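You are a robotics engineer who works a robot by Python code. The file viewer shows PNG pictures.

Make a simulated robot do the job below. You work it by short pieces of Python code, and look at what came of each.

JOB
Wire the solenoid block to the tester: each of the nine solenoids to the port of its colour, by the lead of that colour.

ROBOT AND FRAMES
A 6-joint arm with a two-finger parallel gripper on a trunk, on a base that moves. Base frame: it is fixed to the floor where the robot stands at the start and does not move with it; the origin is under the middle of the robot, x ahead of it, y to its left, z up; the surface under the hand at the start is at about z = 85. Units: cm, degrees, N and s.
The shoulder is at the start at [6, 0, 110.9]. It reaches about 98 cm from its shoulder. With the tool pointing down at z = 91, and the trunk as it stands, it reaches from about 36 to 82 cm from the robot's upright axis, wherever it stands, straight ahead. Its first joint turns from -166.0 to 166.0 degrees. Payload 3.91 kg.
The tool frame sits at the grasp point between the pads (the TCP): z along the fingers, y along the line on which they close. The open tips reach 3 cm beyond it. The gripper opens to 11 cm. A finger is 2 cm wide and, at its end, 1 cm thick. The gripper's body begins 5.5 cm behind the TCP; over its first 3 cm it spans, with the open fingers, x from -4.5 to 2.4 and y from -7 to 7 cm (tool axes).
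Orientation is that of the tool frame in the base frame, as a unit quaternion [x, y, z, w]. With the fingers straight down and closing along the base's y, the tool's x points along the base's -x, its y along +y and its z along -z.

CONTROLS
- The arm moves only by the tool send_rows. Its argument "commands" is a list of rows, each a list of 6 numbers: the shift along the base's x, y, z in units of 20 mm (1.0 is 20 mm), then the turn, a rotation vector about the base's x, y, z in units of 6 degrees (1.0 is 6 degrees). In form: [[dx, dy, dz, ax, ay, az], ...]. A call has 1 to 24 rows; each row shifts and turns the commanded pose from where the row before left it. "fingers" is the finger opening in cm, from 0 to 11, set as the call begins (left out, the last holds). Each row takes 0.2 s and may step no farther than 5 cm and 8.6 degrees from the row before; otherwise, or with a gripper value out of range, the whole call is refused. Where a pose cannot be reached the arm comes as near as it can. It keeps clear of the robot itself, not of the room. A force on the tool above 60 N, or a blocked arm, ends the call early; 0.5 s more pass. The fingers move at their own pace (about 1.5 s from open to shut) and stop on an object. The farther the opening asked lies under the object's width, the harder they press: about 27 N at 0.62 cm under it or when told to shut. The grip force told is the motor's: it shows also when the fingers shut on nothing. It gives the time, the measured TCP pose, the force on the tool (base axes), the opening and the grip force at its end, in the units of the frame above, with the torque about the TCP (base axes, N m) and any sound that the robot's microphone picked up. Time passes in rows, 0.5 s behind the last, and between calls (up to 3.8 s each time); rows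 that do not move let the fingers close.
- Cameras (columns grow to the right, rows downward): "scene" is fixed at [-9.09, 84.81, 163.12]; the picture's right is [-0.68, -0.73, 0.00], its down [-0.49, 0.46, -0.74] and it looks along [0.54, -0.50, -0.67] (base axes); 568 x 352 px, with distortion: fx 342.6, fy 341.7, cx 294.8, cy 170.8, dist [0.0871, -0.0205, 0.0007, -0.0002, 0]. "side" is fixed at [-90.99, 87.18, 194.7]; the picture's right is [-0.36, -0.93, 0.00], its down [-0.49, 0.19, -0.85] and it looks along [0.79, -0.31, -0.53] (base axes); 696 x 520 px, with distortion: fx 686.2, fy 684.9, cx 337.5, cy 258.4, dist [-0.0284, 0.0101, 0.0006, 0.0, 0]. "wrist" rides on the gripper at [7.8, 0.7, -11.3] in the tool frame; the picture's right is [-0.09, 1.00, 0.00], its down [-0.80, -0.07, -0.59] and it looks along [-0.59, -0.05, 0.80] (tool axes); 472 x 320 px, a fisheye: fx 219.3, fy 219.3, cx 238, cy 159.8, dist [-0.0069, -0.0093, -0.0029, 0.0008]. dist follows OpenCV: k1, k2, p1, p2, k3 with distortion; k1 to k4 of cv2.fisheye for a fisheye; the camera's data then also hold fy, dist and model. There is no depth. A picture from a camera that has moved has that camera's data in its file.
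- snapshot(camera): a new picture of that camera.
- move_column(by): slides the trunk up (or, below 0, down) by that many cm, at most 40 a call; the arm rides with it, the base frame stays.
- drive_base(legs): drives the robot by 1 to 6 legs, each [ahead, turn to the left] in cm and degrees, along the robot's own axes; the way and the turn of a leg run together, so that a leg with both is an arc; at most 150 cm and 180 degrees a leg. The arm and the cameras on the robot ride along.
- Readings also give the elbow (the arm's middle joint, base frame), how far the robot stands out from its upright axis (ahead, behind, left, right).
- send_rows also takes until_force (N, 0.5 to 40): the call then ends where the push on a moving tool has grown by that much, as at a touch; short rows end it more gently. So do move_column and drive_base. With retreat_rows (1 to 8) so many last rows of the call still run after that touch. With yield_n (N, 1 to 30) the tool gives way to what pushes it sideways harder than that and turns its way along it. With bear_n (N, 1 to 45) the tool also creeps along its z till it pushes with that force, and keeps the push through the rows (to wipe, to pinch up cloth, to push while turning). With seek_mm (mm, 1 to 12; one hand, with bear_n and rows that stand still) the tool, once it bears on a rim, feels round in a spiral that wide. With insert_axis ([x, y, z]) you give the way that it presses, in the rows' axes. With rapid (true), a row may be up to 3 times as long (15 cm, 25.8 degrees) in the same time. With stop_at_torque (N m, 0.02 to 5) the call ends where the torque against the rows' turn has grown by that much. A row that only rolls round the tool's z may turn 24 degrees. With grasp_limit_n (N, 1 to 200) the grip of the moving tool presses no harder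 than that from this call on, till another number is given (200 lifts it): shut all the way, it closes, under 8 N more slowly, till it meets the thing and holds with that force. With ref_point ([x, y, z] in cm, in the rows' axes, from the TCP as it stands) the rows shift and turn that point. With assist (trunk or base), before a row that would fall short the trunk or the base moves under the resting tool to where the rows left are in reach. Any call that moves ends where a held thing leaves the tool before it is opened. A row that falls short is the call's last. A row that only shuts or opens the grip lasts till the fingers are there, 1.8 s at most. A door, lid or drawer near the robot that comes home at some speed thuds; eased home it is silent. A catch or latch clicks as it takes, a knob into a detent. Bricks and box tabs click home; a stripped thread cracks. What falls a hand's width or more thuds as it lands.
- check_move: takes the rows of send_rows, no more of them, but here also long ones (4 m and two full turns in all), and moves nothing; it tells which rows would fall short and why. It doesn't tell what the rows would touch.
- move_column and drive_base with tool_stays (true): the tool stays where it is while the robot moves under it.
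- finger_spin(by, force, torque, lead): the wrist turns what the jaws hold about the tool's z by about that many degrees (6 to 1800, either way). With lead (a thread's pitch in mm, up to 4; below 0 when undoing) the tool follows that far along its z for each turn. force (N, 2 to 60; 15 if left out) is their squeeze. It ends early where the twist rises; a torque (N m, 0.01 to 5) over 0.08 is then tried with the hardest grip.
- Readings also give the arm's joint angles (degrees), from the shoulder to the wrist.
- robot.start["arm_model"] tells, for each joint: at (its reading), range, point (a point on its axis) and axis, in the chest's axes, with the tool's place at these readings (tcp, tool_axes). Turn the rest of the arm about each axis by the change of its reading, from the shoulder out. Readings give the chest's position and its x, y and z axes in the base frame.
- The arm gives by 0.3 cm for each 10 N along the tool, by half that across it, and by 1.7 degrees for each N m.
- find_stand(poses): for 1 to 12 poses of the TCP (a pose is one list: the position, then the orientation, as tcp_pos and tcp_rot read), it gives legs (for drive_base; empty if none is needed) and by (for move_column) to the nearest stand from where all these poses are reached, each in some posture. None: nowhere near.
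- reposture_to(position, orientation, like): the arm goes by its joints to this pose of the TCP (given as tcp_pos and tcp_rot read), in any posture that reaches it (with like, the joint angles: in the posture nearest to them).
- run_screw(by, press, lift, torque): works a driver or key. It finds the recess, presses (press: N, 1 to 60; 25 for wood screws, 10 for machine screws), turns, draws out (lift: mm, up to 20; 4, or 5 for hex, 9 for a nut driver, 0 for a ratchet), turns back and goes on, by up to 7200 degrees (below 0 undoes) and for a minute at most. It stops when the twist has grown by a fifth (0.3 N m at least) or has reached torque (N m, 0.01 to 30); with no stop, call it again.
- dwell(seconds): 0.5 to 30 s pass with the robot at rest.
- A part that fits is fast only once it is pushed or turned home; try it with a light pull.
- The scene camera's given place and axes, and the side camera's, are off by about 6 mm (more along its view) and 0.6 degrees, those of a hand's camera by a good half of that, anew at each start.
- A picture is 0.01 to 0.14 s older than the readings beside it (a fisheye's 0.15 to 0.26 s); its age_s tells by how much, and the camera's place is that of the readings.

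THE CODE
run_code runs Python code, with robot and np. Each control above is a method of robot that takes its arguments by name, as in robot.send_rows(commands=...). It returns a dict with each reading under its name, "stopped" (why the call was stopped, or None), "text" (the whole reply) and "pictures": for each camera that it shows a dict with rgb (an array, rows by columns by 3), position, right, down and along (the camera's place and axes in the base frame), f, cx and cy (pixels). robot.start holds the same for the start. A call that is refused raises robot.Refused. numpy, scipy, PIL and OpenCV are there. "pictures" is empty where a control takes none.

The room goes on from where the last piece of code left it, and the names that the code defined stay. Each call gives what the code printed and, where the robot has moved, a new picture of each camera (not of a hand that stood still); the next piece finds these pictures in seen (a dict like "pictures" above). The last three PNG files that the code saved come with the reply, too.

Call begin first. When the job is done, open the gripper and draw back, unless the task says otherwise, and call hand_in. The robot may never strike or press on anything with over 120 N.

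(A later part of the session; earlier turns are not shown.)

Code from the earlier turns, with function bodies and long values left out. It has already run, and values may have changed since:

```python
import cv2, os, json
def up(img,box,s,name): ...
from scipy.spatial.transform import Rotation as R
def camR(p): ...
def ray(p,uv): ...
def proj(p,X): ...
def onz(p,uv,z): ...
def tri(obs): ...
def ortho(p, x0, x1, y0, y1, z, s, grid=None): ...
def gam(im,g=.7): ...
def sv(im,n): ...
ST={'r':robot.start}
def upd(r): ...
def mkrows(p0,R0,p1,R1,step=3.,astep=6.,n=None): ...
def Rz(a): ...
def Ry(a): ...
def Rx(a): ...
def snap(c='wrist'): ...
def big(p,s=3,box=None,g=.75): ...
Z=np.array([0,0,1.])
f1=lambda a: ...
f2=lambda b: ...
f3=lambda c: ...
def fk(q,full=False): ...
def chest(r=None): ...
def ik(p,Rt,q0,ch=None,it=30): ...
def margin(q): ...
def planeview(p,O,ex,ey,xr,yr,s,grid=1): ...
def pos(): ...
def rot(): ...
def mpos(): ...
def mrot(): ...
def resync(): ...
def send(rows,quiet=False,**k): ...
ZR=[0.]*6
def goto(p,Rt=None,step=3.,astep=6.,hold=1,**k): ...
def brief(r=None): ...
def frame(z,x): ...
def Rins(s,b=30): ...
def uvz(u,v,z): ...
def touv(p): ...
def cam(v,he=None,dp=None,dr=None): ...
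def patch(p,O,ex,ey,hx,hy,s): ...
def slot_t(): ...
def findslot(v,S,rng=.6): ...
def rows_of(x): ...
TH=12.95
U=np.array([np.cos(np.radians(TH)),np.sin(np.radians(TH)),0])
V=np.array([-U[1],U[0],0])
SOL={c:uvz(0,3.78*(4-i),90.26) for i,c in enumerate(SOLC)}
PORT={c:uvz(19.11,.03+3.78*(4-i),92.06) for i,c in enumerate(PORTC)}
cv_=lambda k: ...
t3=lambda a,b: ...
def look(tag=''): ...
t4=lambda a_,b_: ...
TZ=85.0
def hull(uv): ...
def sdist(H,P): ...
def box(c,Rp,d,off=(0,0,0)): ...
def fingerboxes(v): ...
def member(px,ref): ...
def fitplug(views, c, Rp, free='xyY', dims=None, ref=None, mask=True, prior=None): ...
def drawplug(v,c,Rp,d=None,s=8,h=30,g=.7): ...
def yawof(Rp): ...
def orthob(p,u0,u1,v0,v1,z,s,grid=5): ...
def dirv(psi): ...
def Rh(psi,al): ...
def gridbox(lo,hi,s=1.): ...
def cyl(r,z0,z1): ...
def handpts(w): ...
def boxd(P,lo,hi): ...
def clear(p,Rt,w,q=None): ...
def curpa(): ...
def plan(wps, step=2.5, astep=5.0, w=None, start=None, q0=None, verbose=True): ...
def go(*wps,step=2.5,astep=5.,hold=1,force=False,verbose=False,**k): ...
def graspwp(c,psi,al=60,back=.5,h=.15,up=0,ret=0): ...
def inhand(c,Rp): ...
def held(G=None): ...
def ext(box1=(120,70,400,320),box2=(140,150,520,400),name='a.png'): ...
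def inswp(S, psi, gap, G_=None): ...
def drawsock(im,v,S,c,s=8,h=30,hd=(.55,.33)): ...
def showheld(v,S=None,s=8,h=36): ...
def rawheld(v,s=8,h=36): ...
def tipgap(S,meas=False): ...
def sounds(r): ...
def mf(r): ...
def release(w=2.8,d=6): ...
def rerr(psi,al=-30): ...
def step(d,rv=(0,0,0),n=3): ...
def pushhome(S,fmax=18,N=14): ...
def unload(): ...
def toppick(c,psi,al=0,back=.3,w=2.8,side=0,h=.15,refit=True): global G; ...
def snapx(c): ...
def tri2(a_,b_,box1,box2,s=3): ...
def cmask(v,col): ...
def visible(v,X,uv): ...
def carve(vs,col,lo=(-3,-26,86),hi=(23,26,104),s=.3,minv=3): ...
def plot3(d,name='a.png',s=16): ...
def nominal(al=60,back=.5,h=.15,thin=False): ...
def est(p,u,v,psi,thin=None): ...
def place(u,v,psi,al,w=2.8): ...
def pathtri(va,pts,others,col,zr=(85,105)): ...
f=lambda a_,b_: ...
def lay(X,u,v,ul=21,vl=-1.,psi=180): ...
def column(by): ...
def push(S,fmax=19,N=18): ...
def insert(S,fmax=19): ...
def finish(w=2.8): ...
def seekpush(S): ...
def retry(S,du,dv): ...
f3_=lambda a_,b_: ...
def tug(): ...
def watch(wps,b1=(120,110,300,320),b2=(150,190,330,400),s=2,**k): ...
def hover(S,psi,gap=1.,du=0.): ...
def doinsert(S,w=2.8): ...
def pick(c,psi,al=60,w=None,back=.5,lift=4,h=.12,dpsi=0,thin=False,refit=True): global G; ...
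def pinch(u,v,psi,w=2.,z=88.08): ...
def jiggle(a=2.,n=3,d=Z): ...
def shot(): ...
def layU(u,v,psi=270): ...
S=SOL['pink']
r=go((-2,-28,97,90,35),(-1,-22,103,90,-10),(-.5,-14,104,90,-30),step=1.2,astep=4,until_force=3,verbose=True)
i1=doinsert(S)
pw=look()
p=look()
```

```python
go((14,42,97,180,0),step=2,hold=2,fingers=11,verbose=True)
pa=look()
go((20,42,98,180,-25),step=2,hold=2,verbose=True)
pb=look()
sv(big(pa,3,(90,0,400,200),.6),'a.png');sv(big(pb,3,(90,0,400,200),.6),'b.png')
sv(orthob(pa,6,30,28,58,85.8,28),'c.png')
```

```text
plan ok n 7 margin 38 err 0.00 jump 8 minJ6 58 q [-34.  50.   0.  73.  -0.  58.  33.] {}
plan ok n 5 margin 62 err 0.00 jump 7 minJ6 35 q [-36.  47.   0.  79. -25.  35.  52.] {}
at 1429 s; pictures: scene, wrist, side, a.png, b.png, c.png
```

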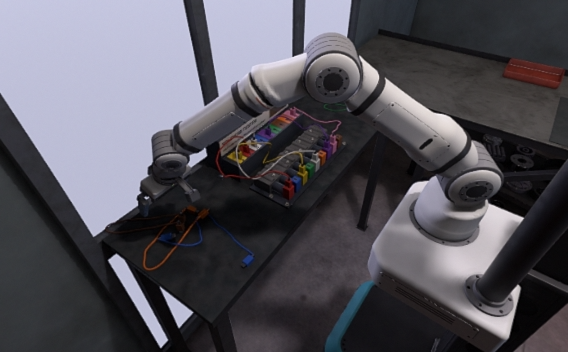

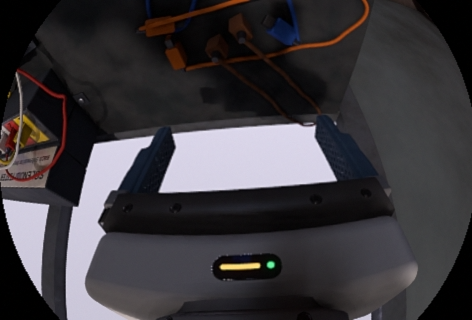

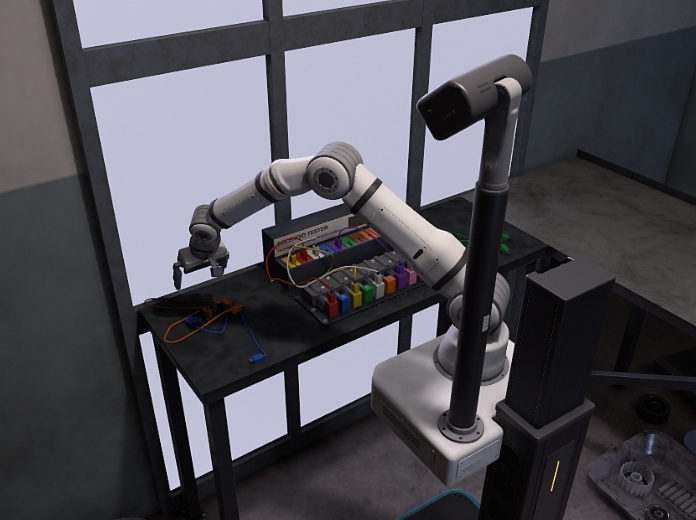

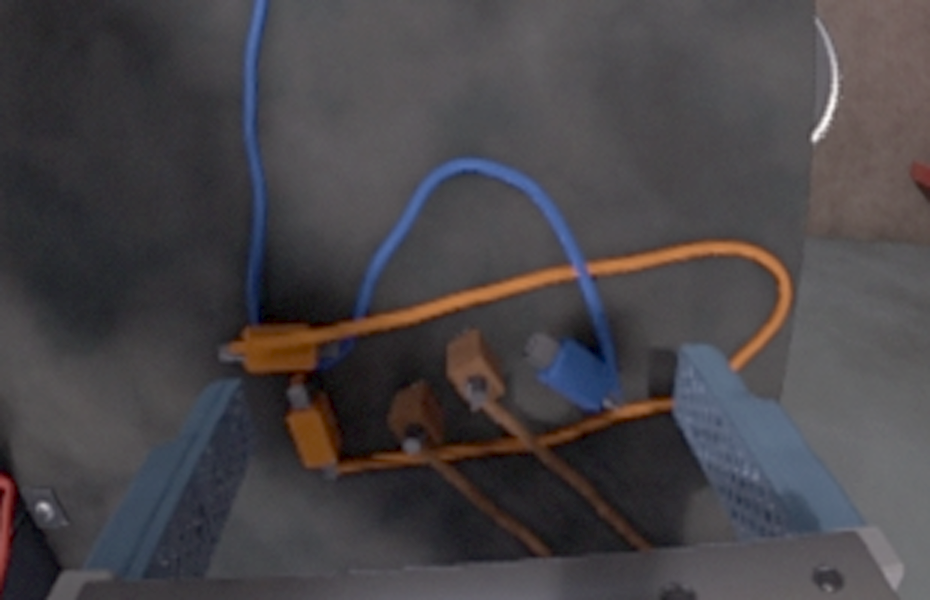

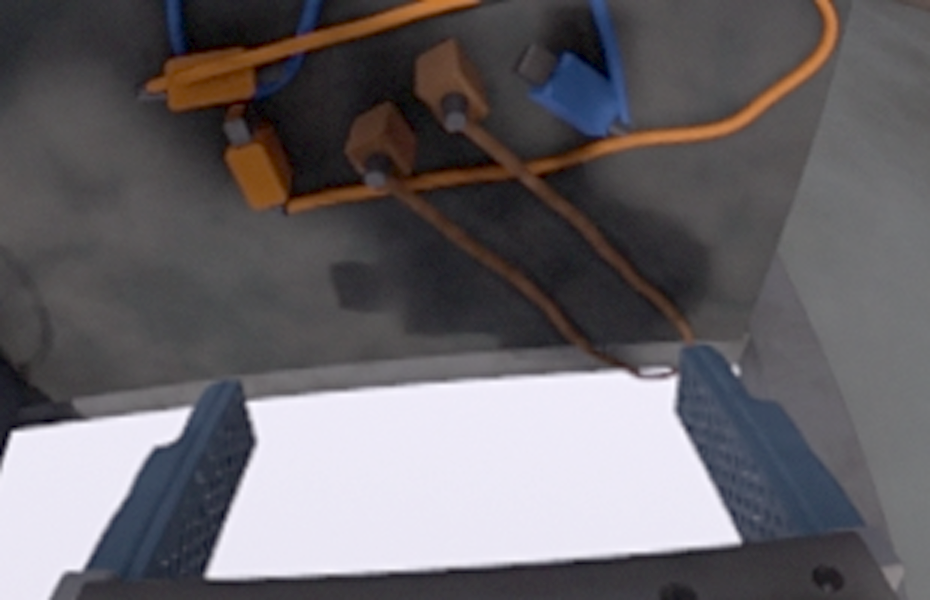

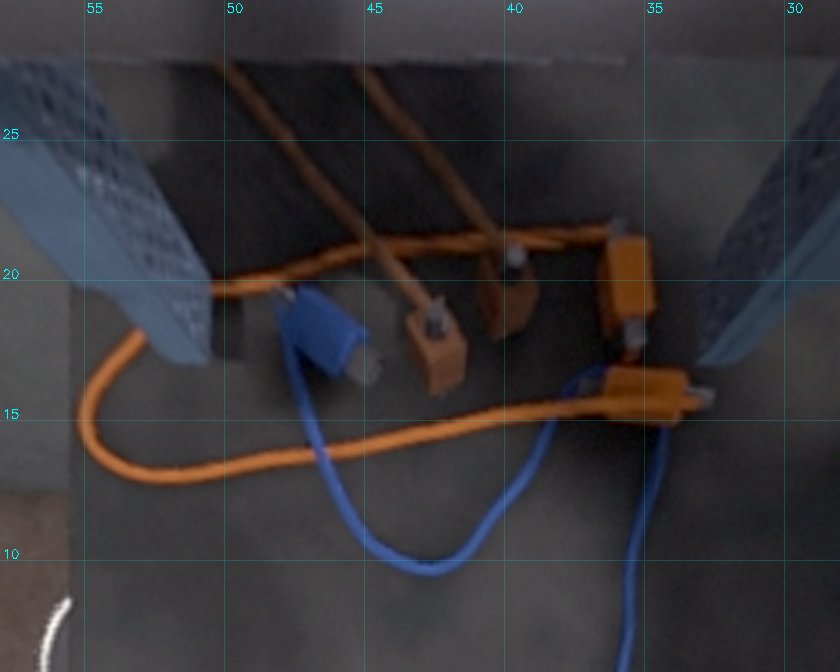

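```python
go((17,40,96.5,180,-30),step=2,hold=2,verbose=True);pc=look()
go((17,40,96.5,250,-30),step=2,hold=2,verbose=True);pd_=look()
def crop(v,X,h=60,s=5,g=.55):
    m=proj(v,X)[0];x0,y0=int(m[0]-h),int(m[1]-h)
    im=np.pad(v['rgb'],((200,200),(200,200),(0,0)))[y0+200:y0+200+2*h,x0+200:x0+200+2*h]
    return gam(cv2.resize(im,None,fx=s,fy=s,interpolation=cv2.INTER_CUBIC),g),(x0,y0)
X0=uvz(18,40,87)
ims=[crop(v,X0,70,4) for v in(pc,pd_)];print([i[1] for i in ims])
sv(np.hstack([i[0] for i in ims]),'a.png')
```

```text
plan ok n 2 margin 55 err 0.01 jump 10 minJ6 26 q [-37.  43.   0.  92. -42.  26.  70.] {}
plan ok n 14 margin 52 err 0.01 jump 17 minJ6 13 q [-25.  44.   0.  89.  43.  32. -80.] {}
[(168, -5), (157, -10)]
at 1434 s; pictures: scene, wrist, side, a.png
```

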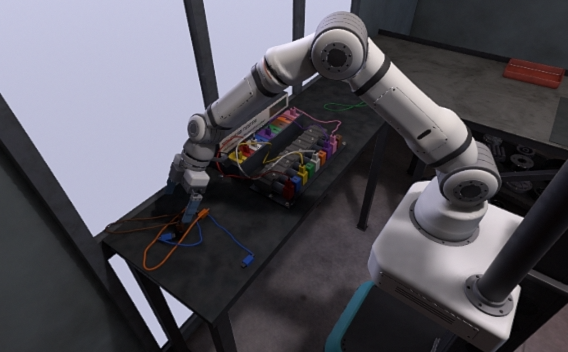

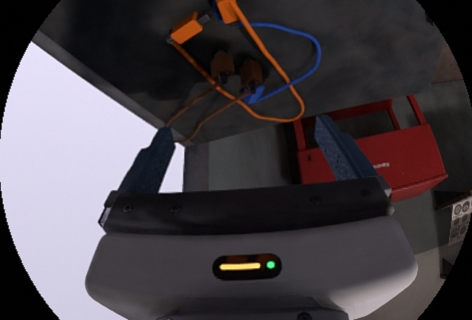

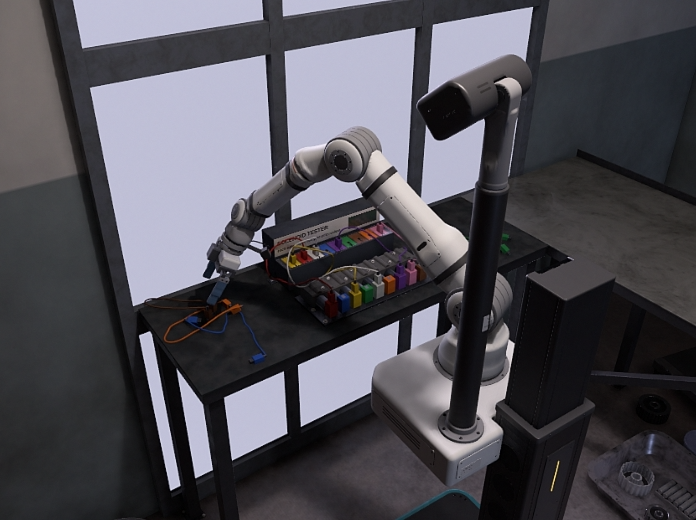

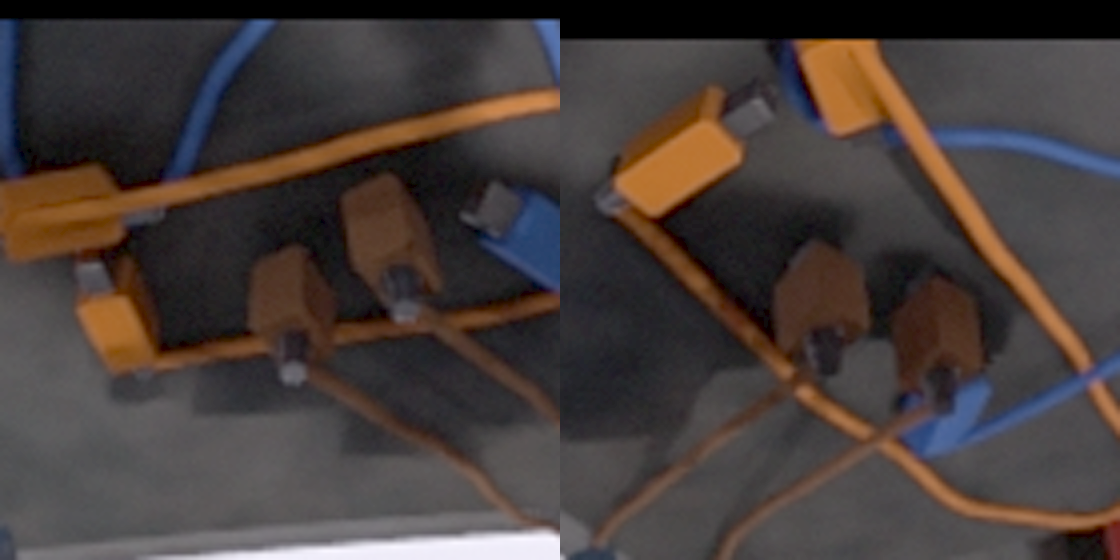

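```python
Ry=lambda a:R.from_rotvec([0,np.radians(a),0])
VW=[p,pa,pb,pc,pd_]
out=[];FB=[]
for (u,v) in((17.2,42.3),(19.0,39.8)):
    best=None
    for ps_ in(115,25):
        c_,R_,d_,e_=fitplug(VW,uvz(u,v,87.2),Rz(TH+ps_)*Ry(90),'xyzabc',prior=[1,1,.3,.3,.3,.3])
        ax=R_.apply([1,0,0]);wy=R_.apply([0,1,0])
        print(touv(c_),'axis',np.round([ax@U,ax@V,ax[2]],2),'wide dir',np.degrees(np.arctan2(wy@V,wy@U)).round(1),round(e_,3))
        if best is None or e_<best[0]:best=(e_,c_,R_)
    FB.append(best[1:]);out.append(np.hstack([drawplug(v_,best[1],best[2],s=5,h=24,g=.55) for v_ in VW]))
sv(np.vstack(out),'a.png')
```

```text
[16.8  42.4  87.39] axis [ 0.02  0.01 -1.  ] wide dir -150.2 0.219
[16.72 42.37 87.37] axis [ 0.   -0.08 -1.  ] wide dir 108.1 0.266
[19.2  40.19 87.39] axis [-0.55  0.   -0.83] wide dir -147.2 0.436
[19.17 40.14 87.38] axis [-0.66  0.09 -0.74] wide dir 114.4 0.446
at 1434 s; pictures: a.png
```

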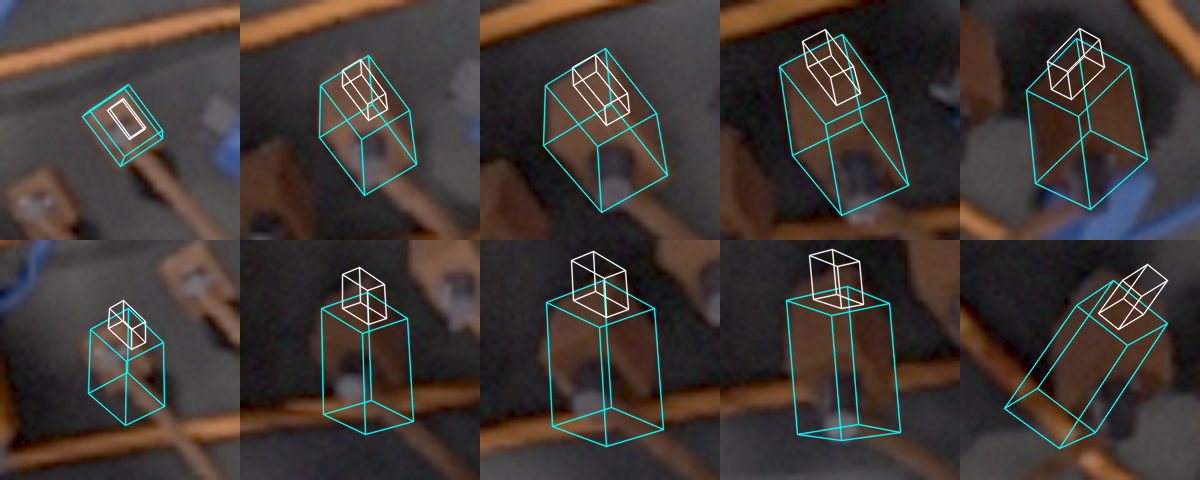

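```python
G=nominal(60,.5,.12)
cb=FB[0][0].copy();cb[2]=TZ+2.2;print(TZ,touv(cb))
def stwp(c,psi,ret=0,al=-30):
    Rt=Rh(psi,al);return np.r_[touv(c-Rt.apply(G[0])-Rt.apply([0,0,ret])),psi,al]
go((17,41,100,250,-10),(16,43,100,120,-10),stwp(cb,120,7),stwp(cb,120,3.5),fingers=3.6,step=1.5,hold=2,verbose=True)
pe=look()
c_,R_,d_,e_=fitplug([p,pa,pb,pc,pd_,pe],cb,FB[0][1],'xyY',prior=[1,1,.3]);wy=R_.apply([0,1,0]);print(touv(c_),np.degrees(np.arctan2(wy@V,wy@U)),e_)
sv(np.hstack([drawplug(pe,cb,Rh(120,-30)*G[1],s=6,h=40,g=.55),drawplug(pe,c_,R_,s=6,h=40,g=.55)]),'a.png')
```

```text
85.0 [16.8 42.4 87.2]
plan ok n 39 margin 42 err 0.00 jump 10 minJ6 35 q [-45.  62.   0.  60. -31.  69. 118.] {}
[16.85 42.38 87.2 ] -148.71376495220252 0.26669454396212167
at 1442 s; pictures: scene, wrist, side, a.png
```

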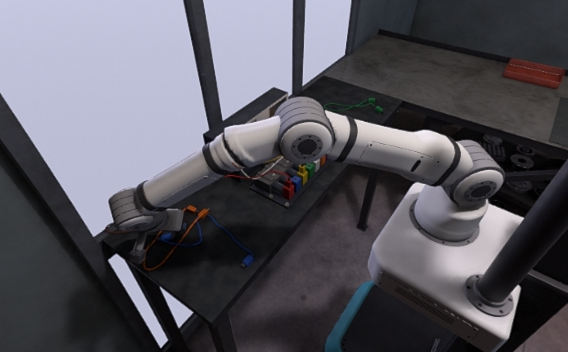

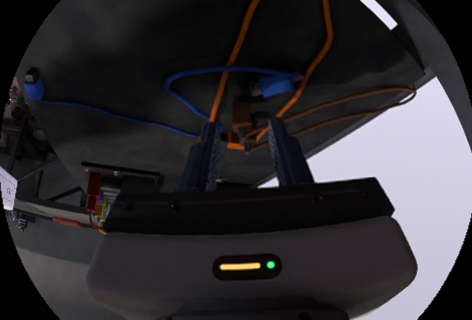

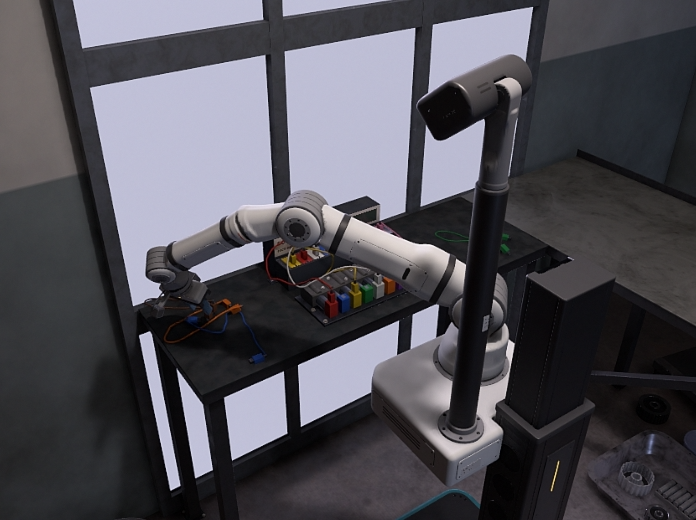

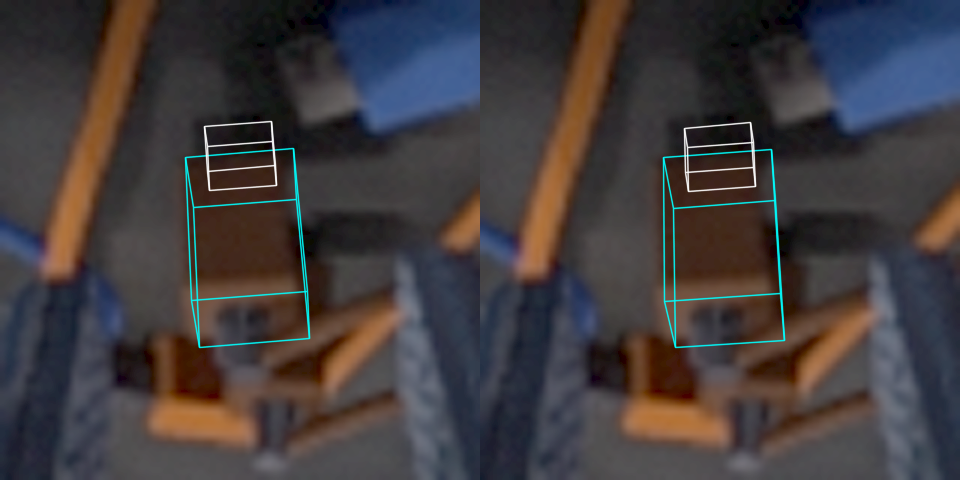

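```python
cb2=cb-.1*rot().apply([0,1,0])+.08*dirv(120)
go(stwp(cb2,120,3.0),fingers=2.6,hold=3)
r=go(stwp(cb2,120,0),step=.4,until_force=3);print(r['stopped']);p1=look()
if not r['stopped']:
    r=send([ZR]*4,fingers=0);print(r['width'],r['grasp_force'],r['wrist_force'])
    goto(pos()+3*Z,step=.8);p3=look()
    sv(np.hstack([showheld(p1,s=6,h=30),showheld(p3,s=6,h=30),rawheld(p3,s=6,h=30)]),'c.png');print(ST['r']['width'])
```

```text
None
1.48 27.8 [-1.0, -0.2, 0.3]
1.48
at 1448 s; pictures: scene, wrist, side, c.png
```

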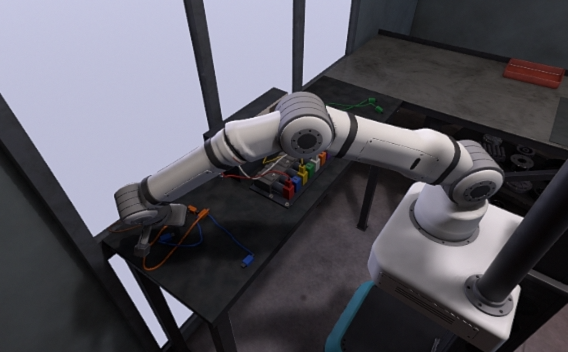

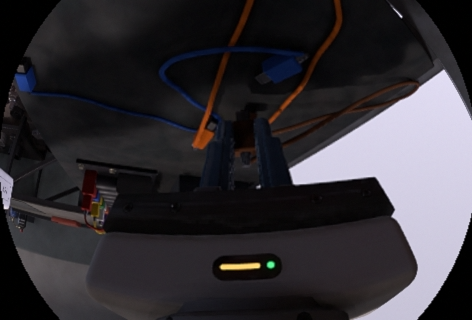

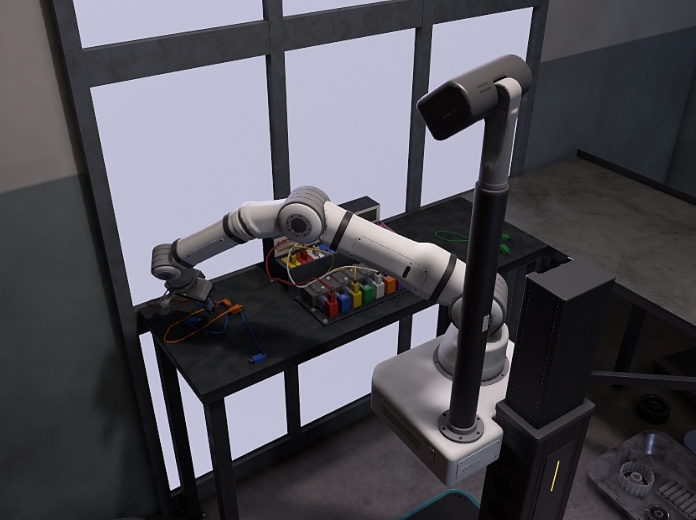

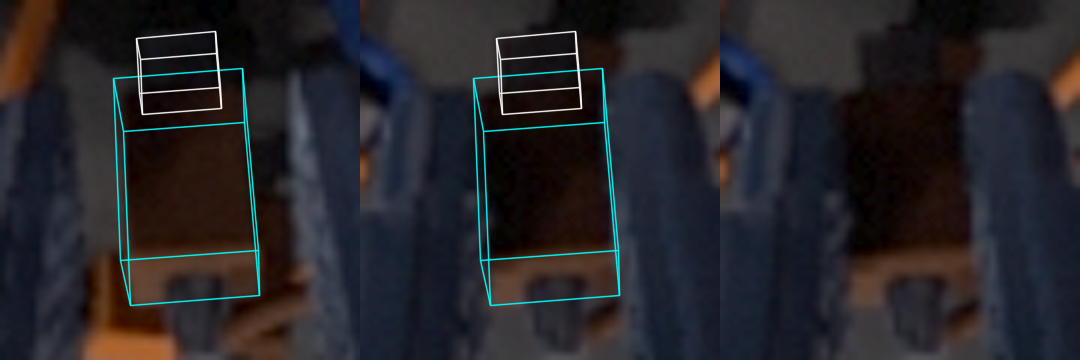

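```python
r=watch([(17,43,102,120,-30),(18,43,114,135,-30),(18,42,124,150,-30),(18,41,133,165,-30)],b1=(80,60,280,300))
```

```text
(17, 43, 102, 120, -30) [-0.2, -0.5, 0.2] False 1.48
(18, 43, 114, 135, -30) [-0.3, 0.0, 0.1] False 1.48
(18, 42, 124, 150, -30) [0.0, 0.1, -0.1] False 1.48
(18, 41, 133, 165, -30) [-0.8, -0.4, -0.5] False 1.48
at 1467 s; pictures: scene, wrist, side, a.png
```

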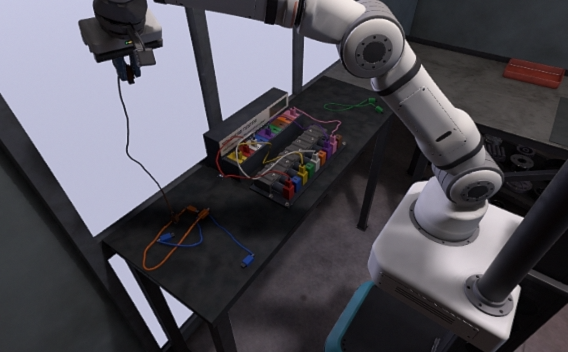

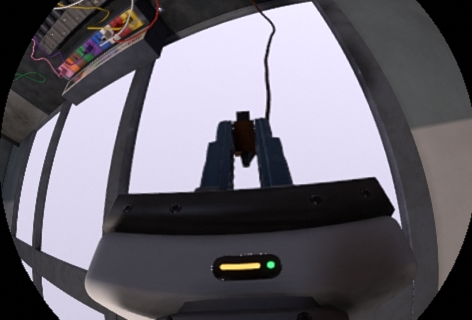

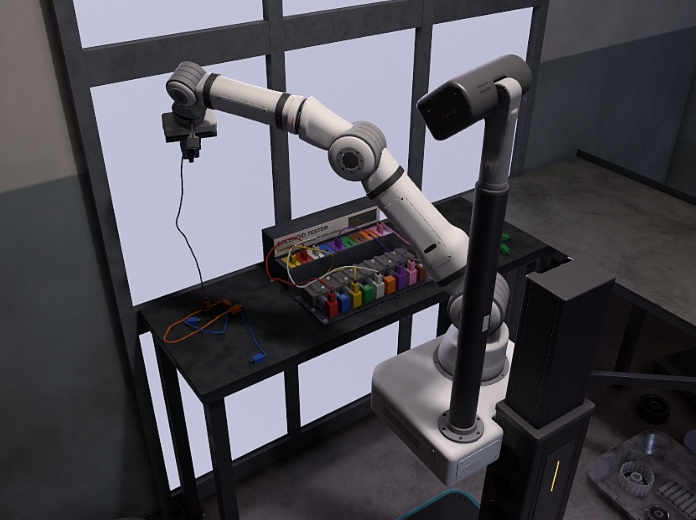

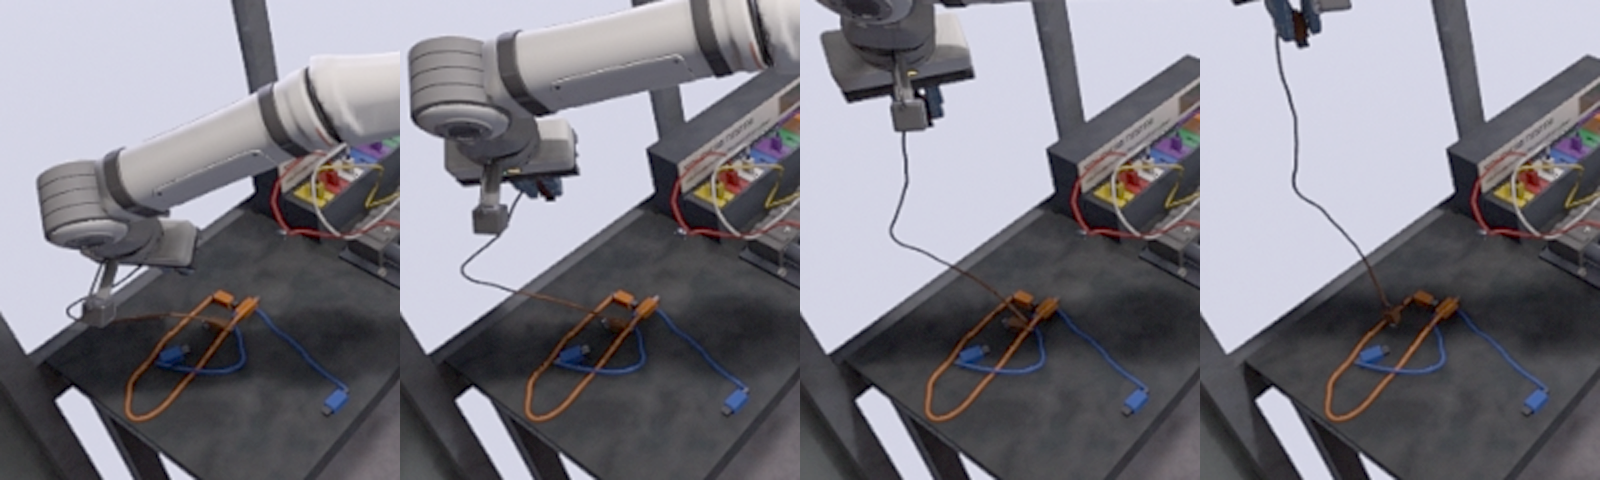

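```python
go((14,40,143,175,-30),(0,36,149,180,-30),(-6,20,149,180,-30),(-6,-10,149,180,-30),(-4,-29,149,180,-30),(-4,-30,140,180,-30),step=1.5,verbose=True)
upd(robot.dwell(seconds=3))
B1=(280,30,440,170);B2=(360,110,560,330)
ext(B1,B2)
```

```text
plan ok n 71 margin 23 err 0.00 jump 4 minJ6 78 q [ 52.   7.   0.  77.  24.  78. -54.] {}
at 1488 s; pictures: scene, wrist, side, a.png
```

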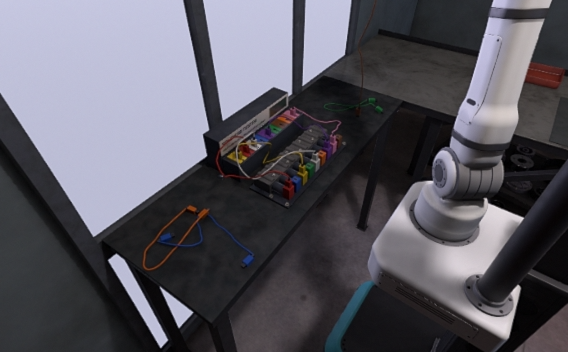

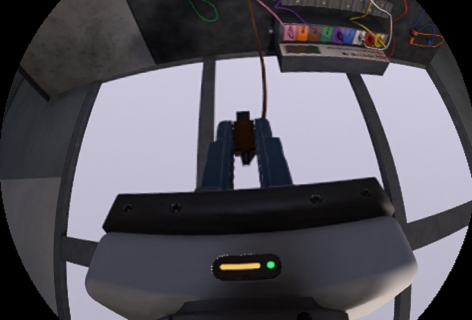

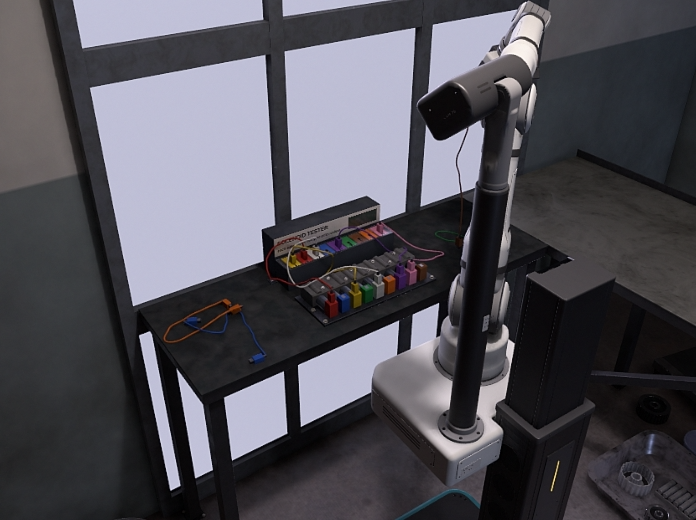

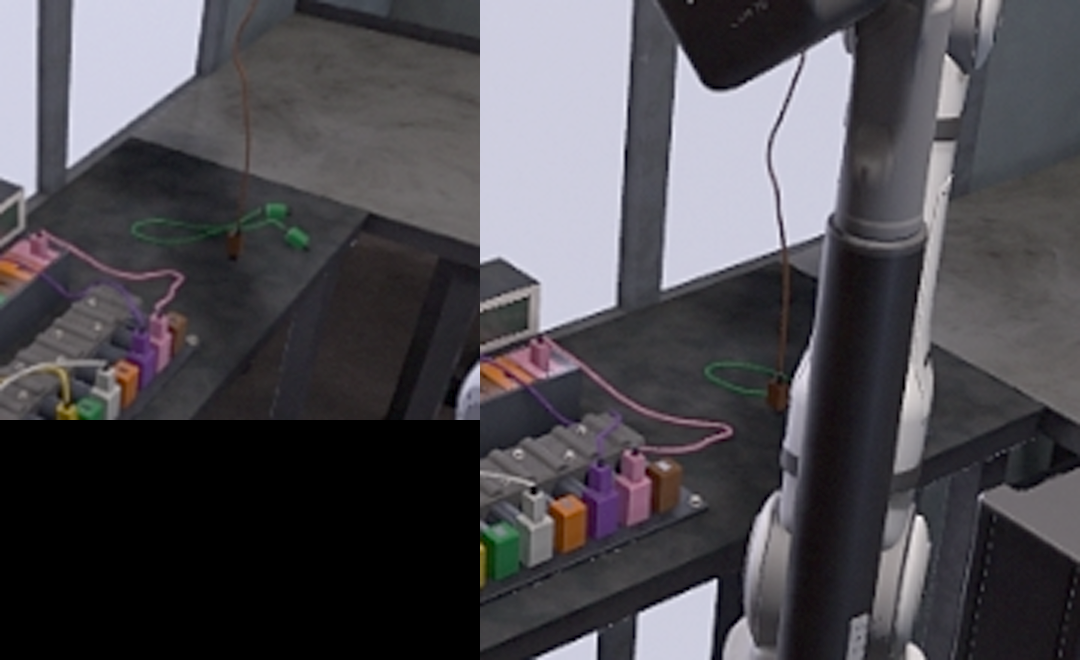

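```python
X=tri2((235,243),(777,394),B1,B2)
lay(X,-3.5,-31)
print(touv(pos()))
ext(B1,B2)
```

```text
[ -0.74 -28.17  94.17] [array([-0. ,  0.1]), array([ 0. , -0.1])]
offset [  3.24   1.83 -45.83] touch at -6.742463855902912 -32.830475667073394 133.03316094230806
[ 14.27 -33.86 117.56]
at 1501 s; pictures: scene, wrist, side, a.png
```

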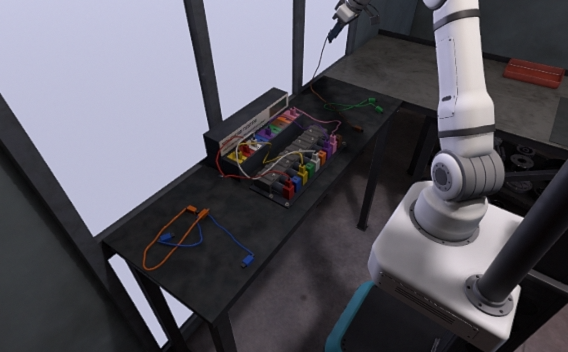

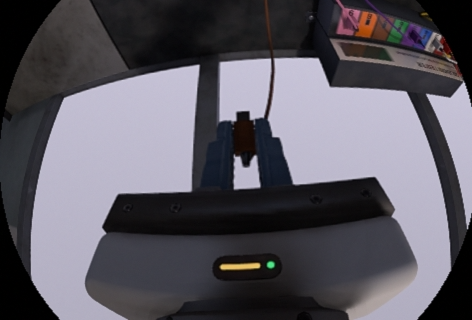

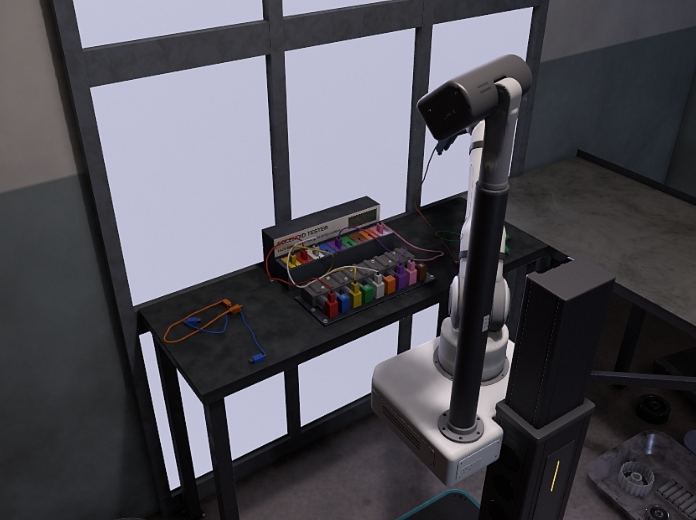

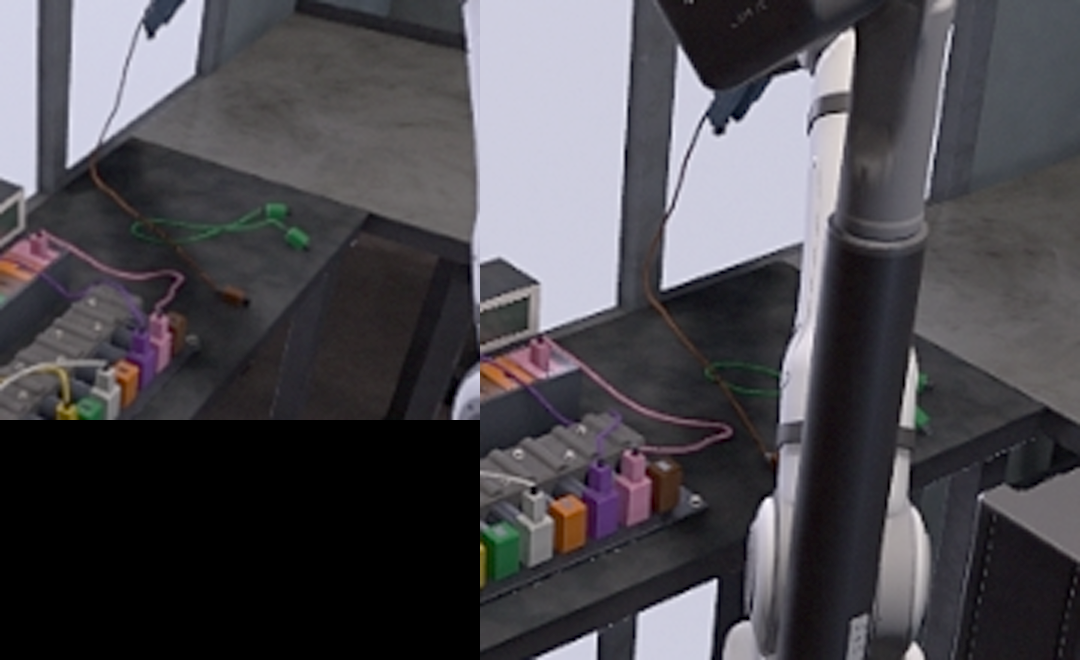

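```python
S=PORT['brown']
r=go((15,-24,114,140,-30),(16,-14,110,100,-30),(18,-8,107,90,-30),step=1.,astep=4,until_force=3,verbose=True);print(r['stopped'])
ph=look();sv(np.hstack([showheld(ph,S,s=4,h=80),big(snap('scene'),4,(240,40,400,200),.7)]),'a.png')
```

```text
plan ok n 29 margin 51 err 0.00 jump 9 minJ6 33 q [  2.  35.   0.  87. -35.  61. 105.] {}
None
at 1513 s; pictures: scene, wrist, side, a.png
```

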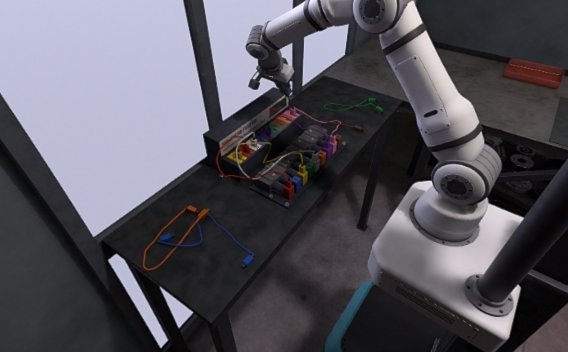

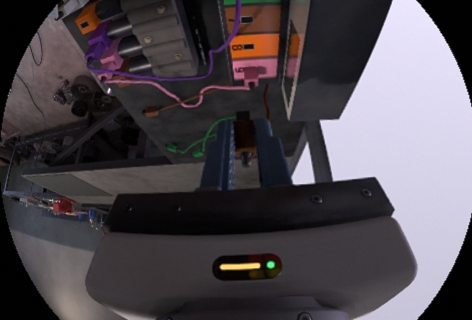

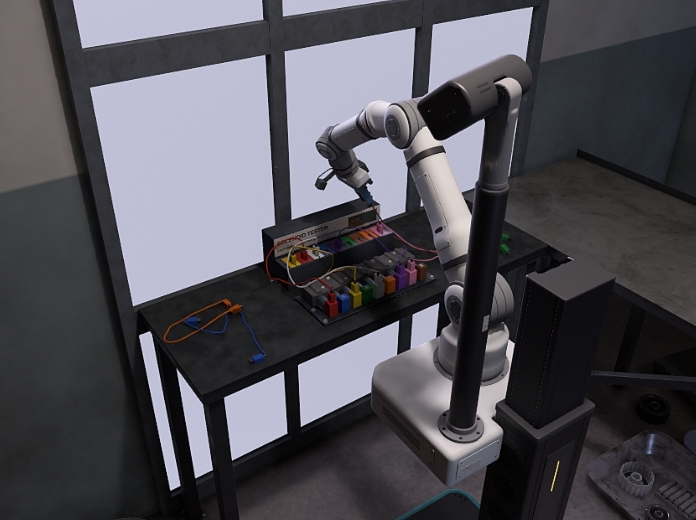

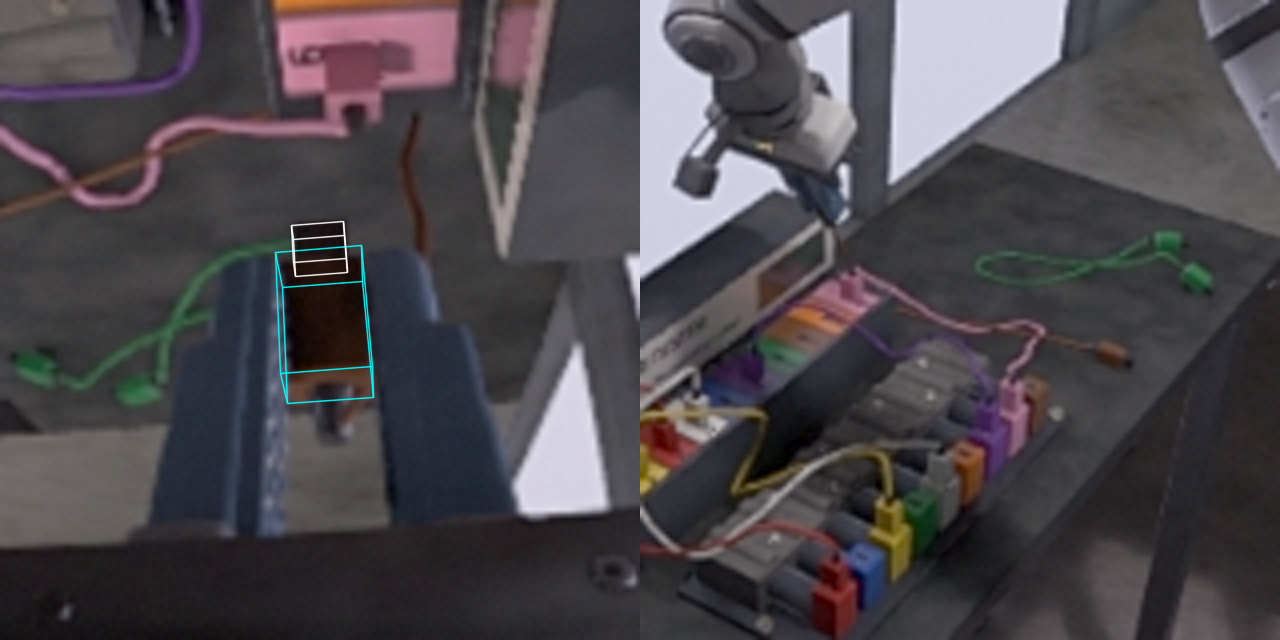

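```python
ph=hover(S,90,du=.6);print(ST['r']['wrist_force'])
```

```text
plan ok n 3 margin 54 err 0.00 jump 1 minJ6 61 q [  0.  39.   0.  84. -35.  61. 107.] {}
[0.1, -0.3, 0.2]
at 1517 s; pictures: scene, wrist, side, b.png
```

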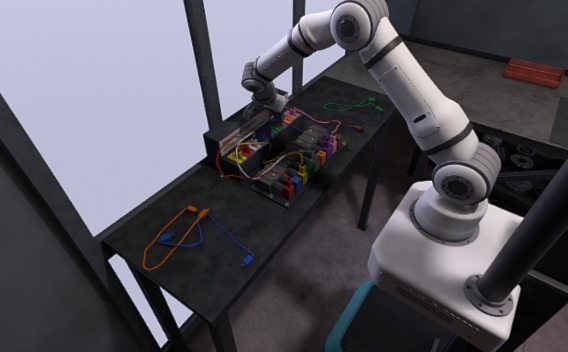

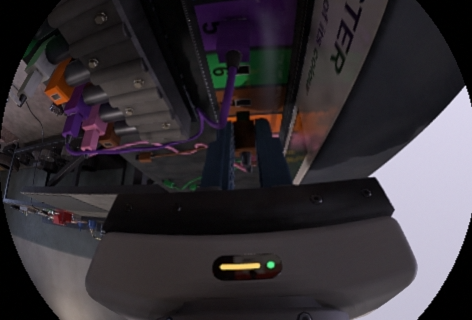

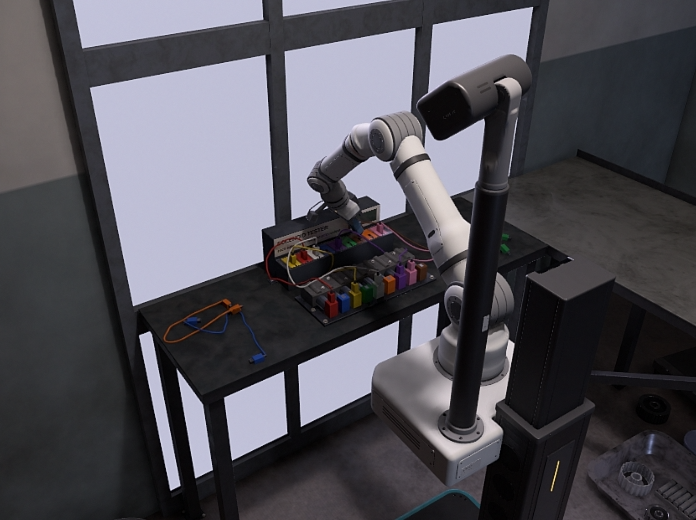

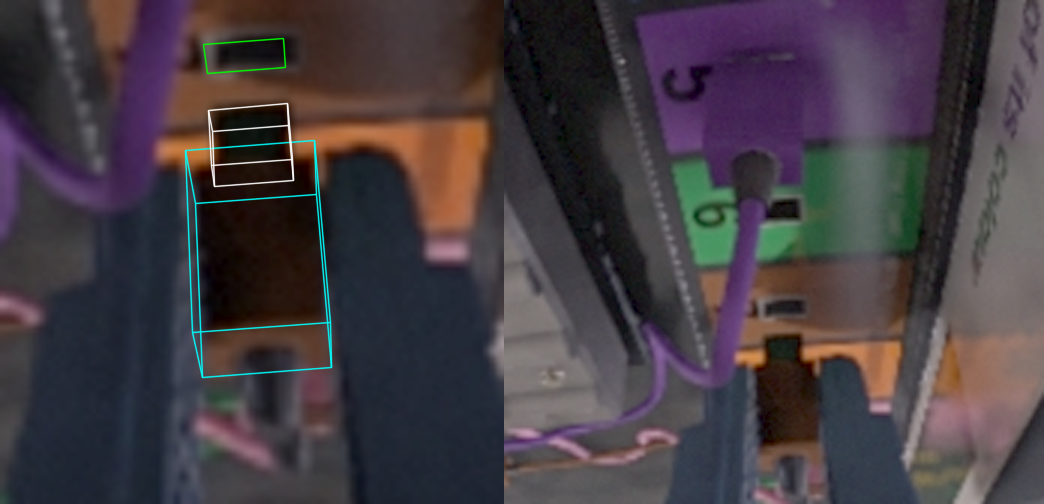

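```python
goto(pos()+.1*U)
i1=doinsert(S)
sv(i1,'a.png')
```

```text
touch [ 0.11 -0.1  -0.29] [-0.5, -0.6, 0.3] []
-0.28:-2,-0,2 -0.31:-1,-0,4 -0.39:0,-0,4 -0.42:-2,1,6 -0.42:-1,2,7 -0.49:-2,-1,9 -0.54:-0,0,11 -0.70:0,0,12 -0.67:1,-2,13 -1.00:0,-0,10 [ 0.15 -0.01 -1.  ] ['heard: snap']
tug [0.5, -1.8] rise 0.01 []
at 1540 s; pictures: scene, wrist, side, a.png
```

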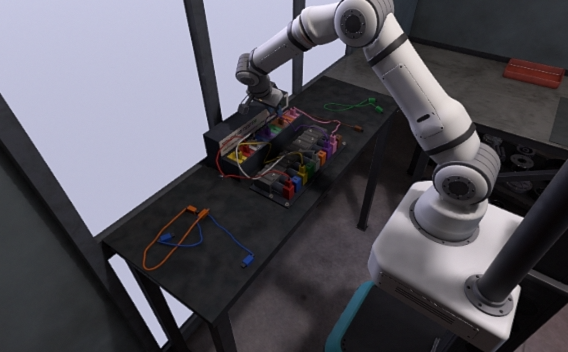

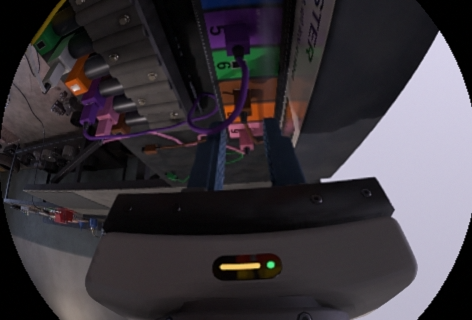

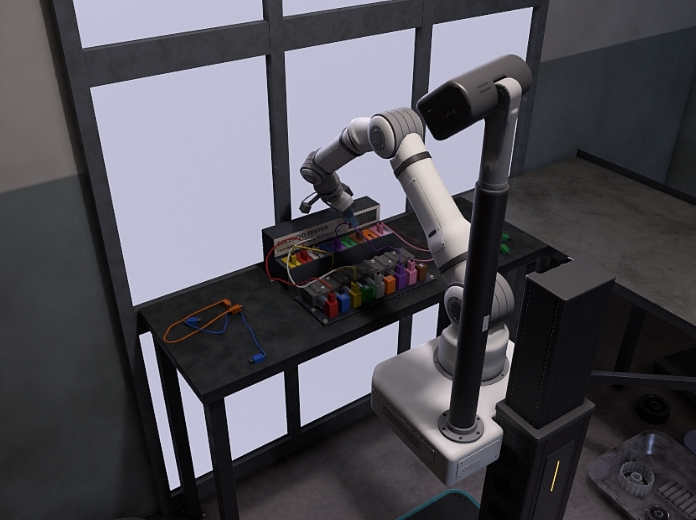

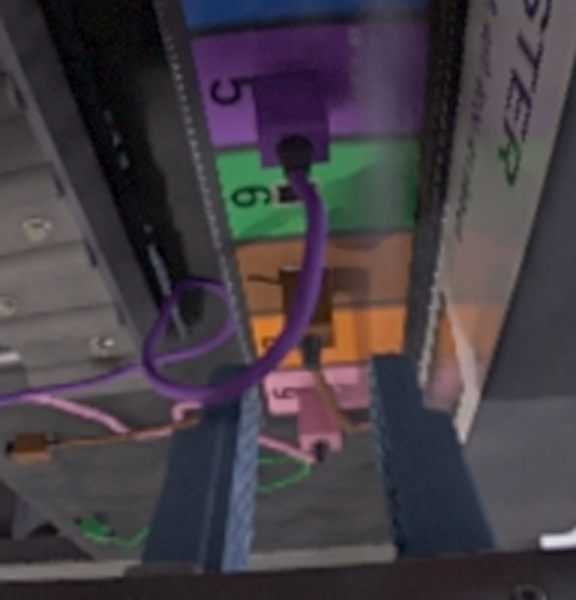

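```python
r=go((18.5,-3,110,90,-30),step=.8,until_force=3);print(r['stopped'],r['wrist_force'])
go((16,-8,115,140,0),(17,-10,114,180,0),step=2,verbose=True,hold=2,fingers=9)
pw=look()
go((2,-28,108,150,0),(-2,-29,98,140,0),fingers=5,step=2,verbose=True,hold=2)
p=look()
sv(orthob(pw,0,26,-34,12,93,20),'b.png')
sv(orthob(p,-10,20,-45,-12,85.8,20),'a.png')
```

```text
None [0.1, 0.3, -0.5]
plan ok n 20 margin 44 err 0.00 jump 7 minJ6 58 q [ 14.  32.   0.  77.  -0.  71. -15.] {}
plan ok n 19 margin 43 err 0.00 jump 3 minJ6 43 q [ 40.  32.   0. 104.   0.  43.  -1.] {}
at 1553 s; pictures: scene, wrist, side, b.png, a.png
```

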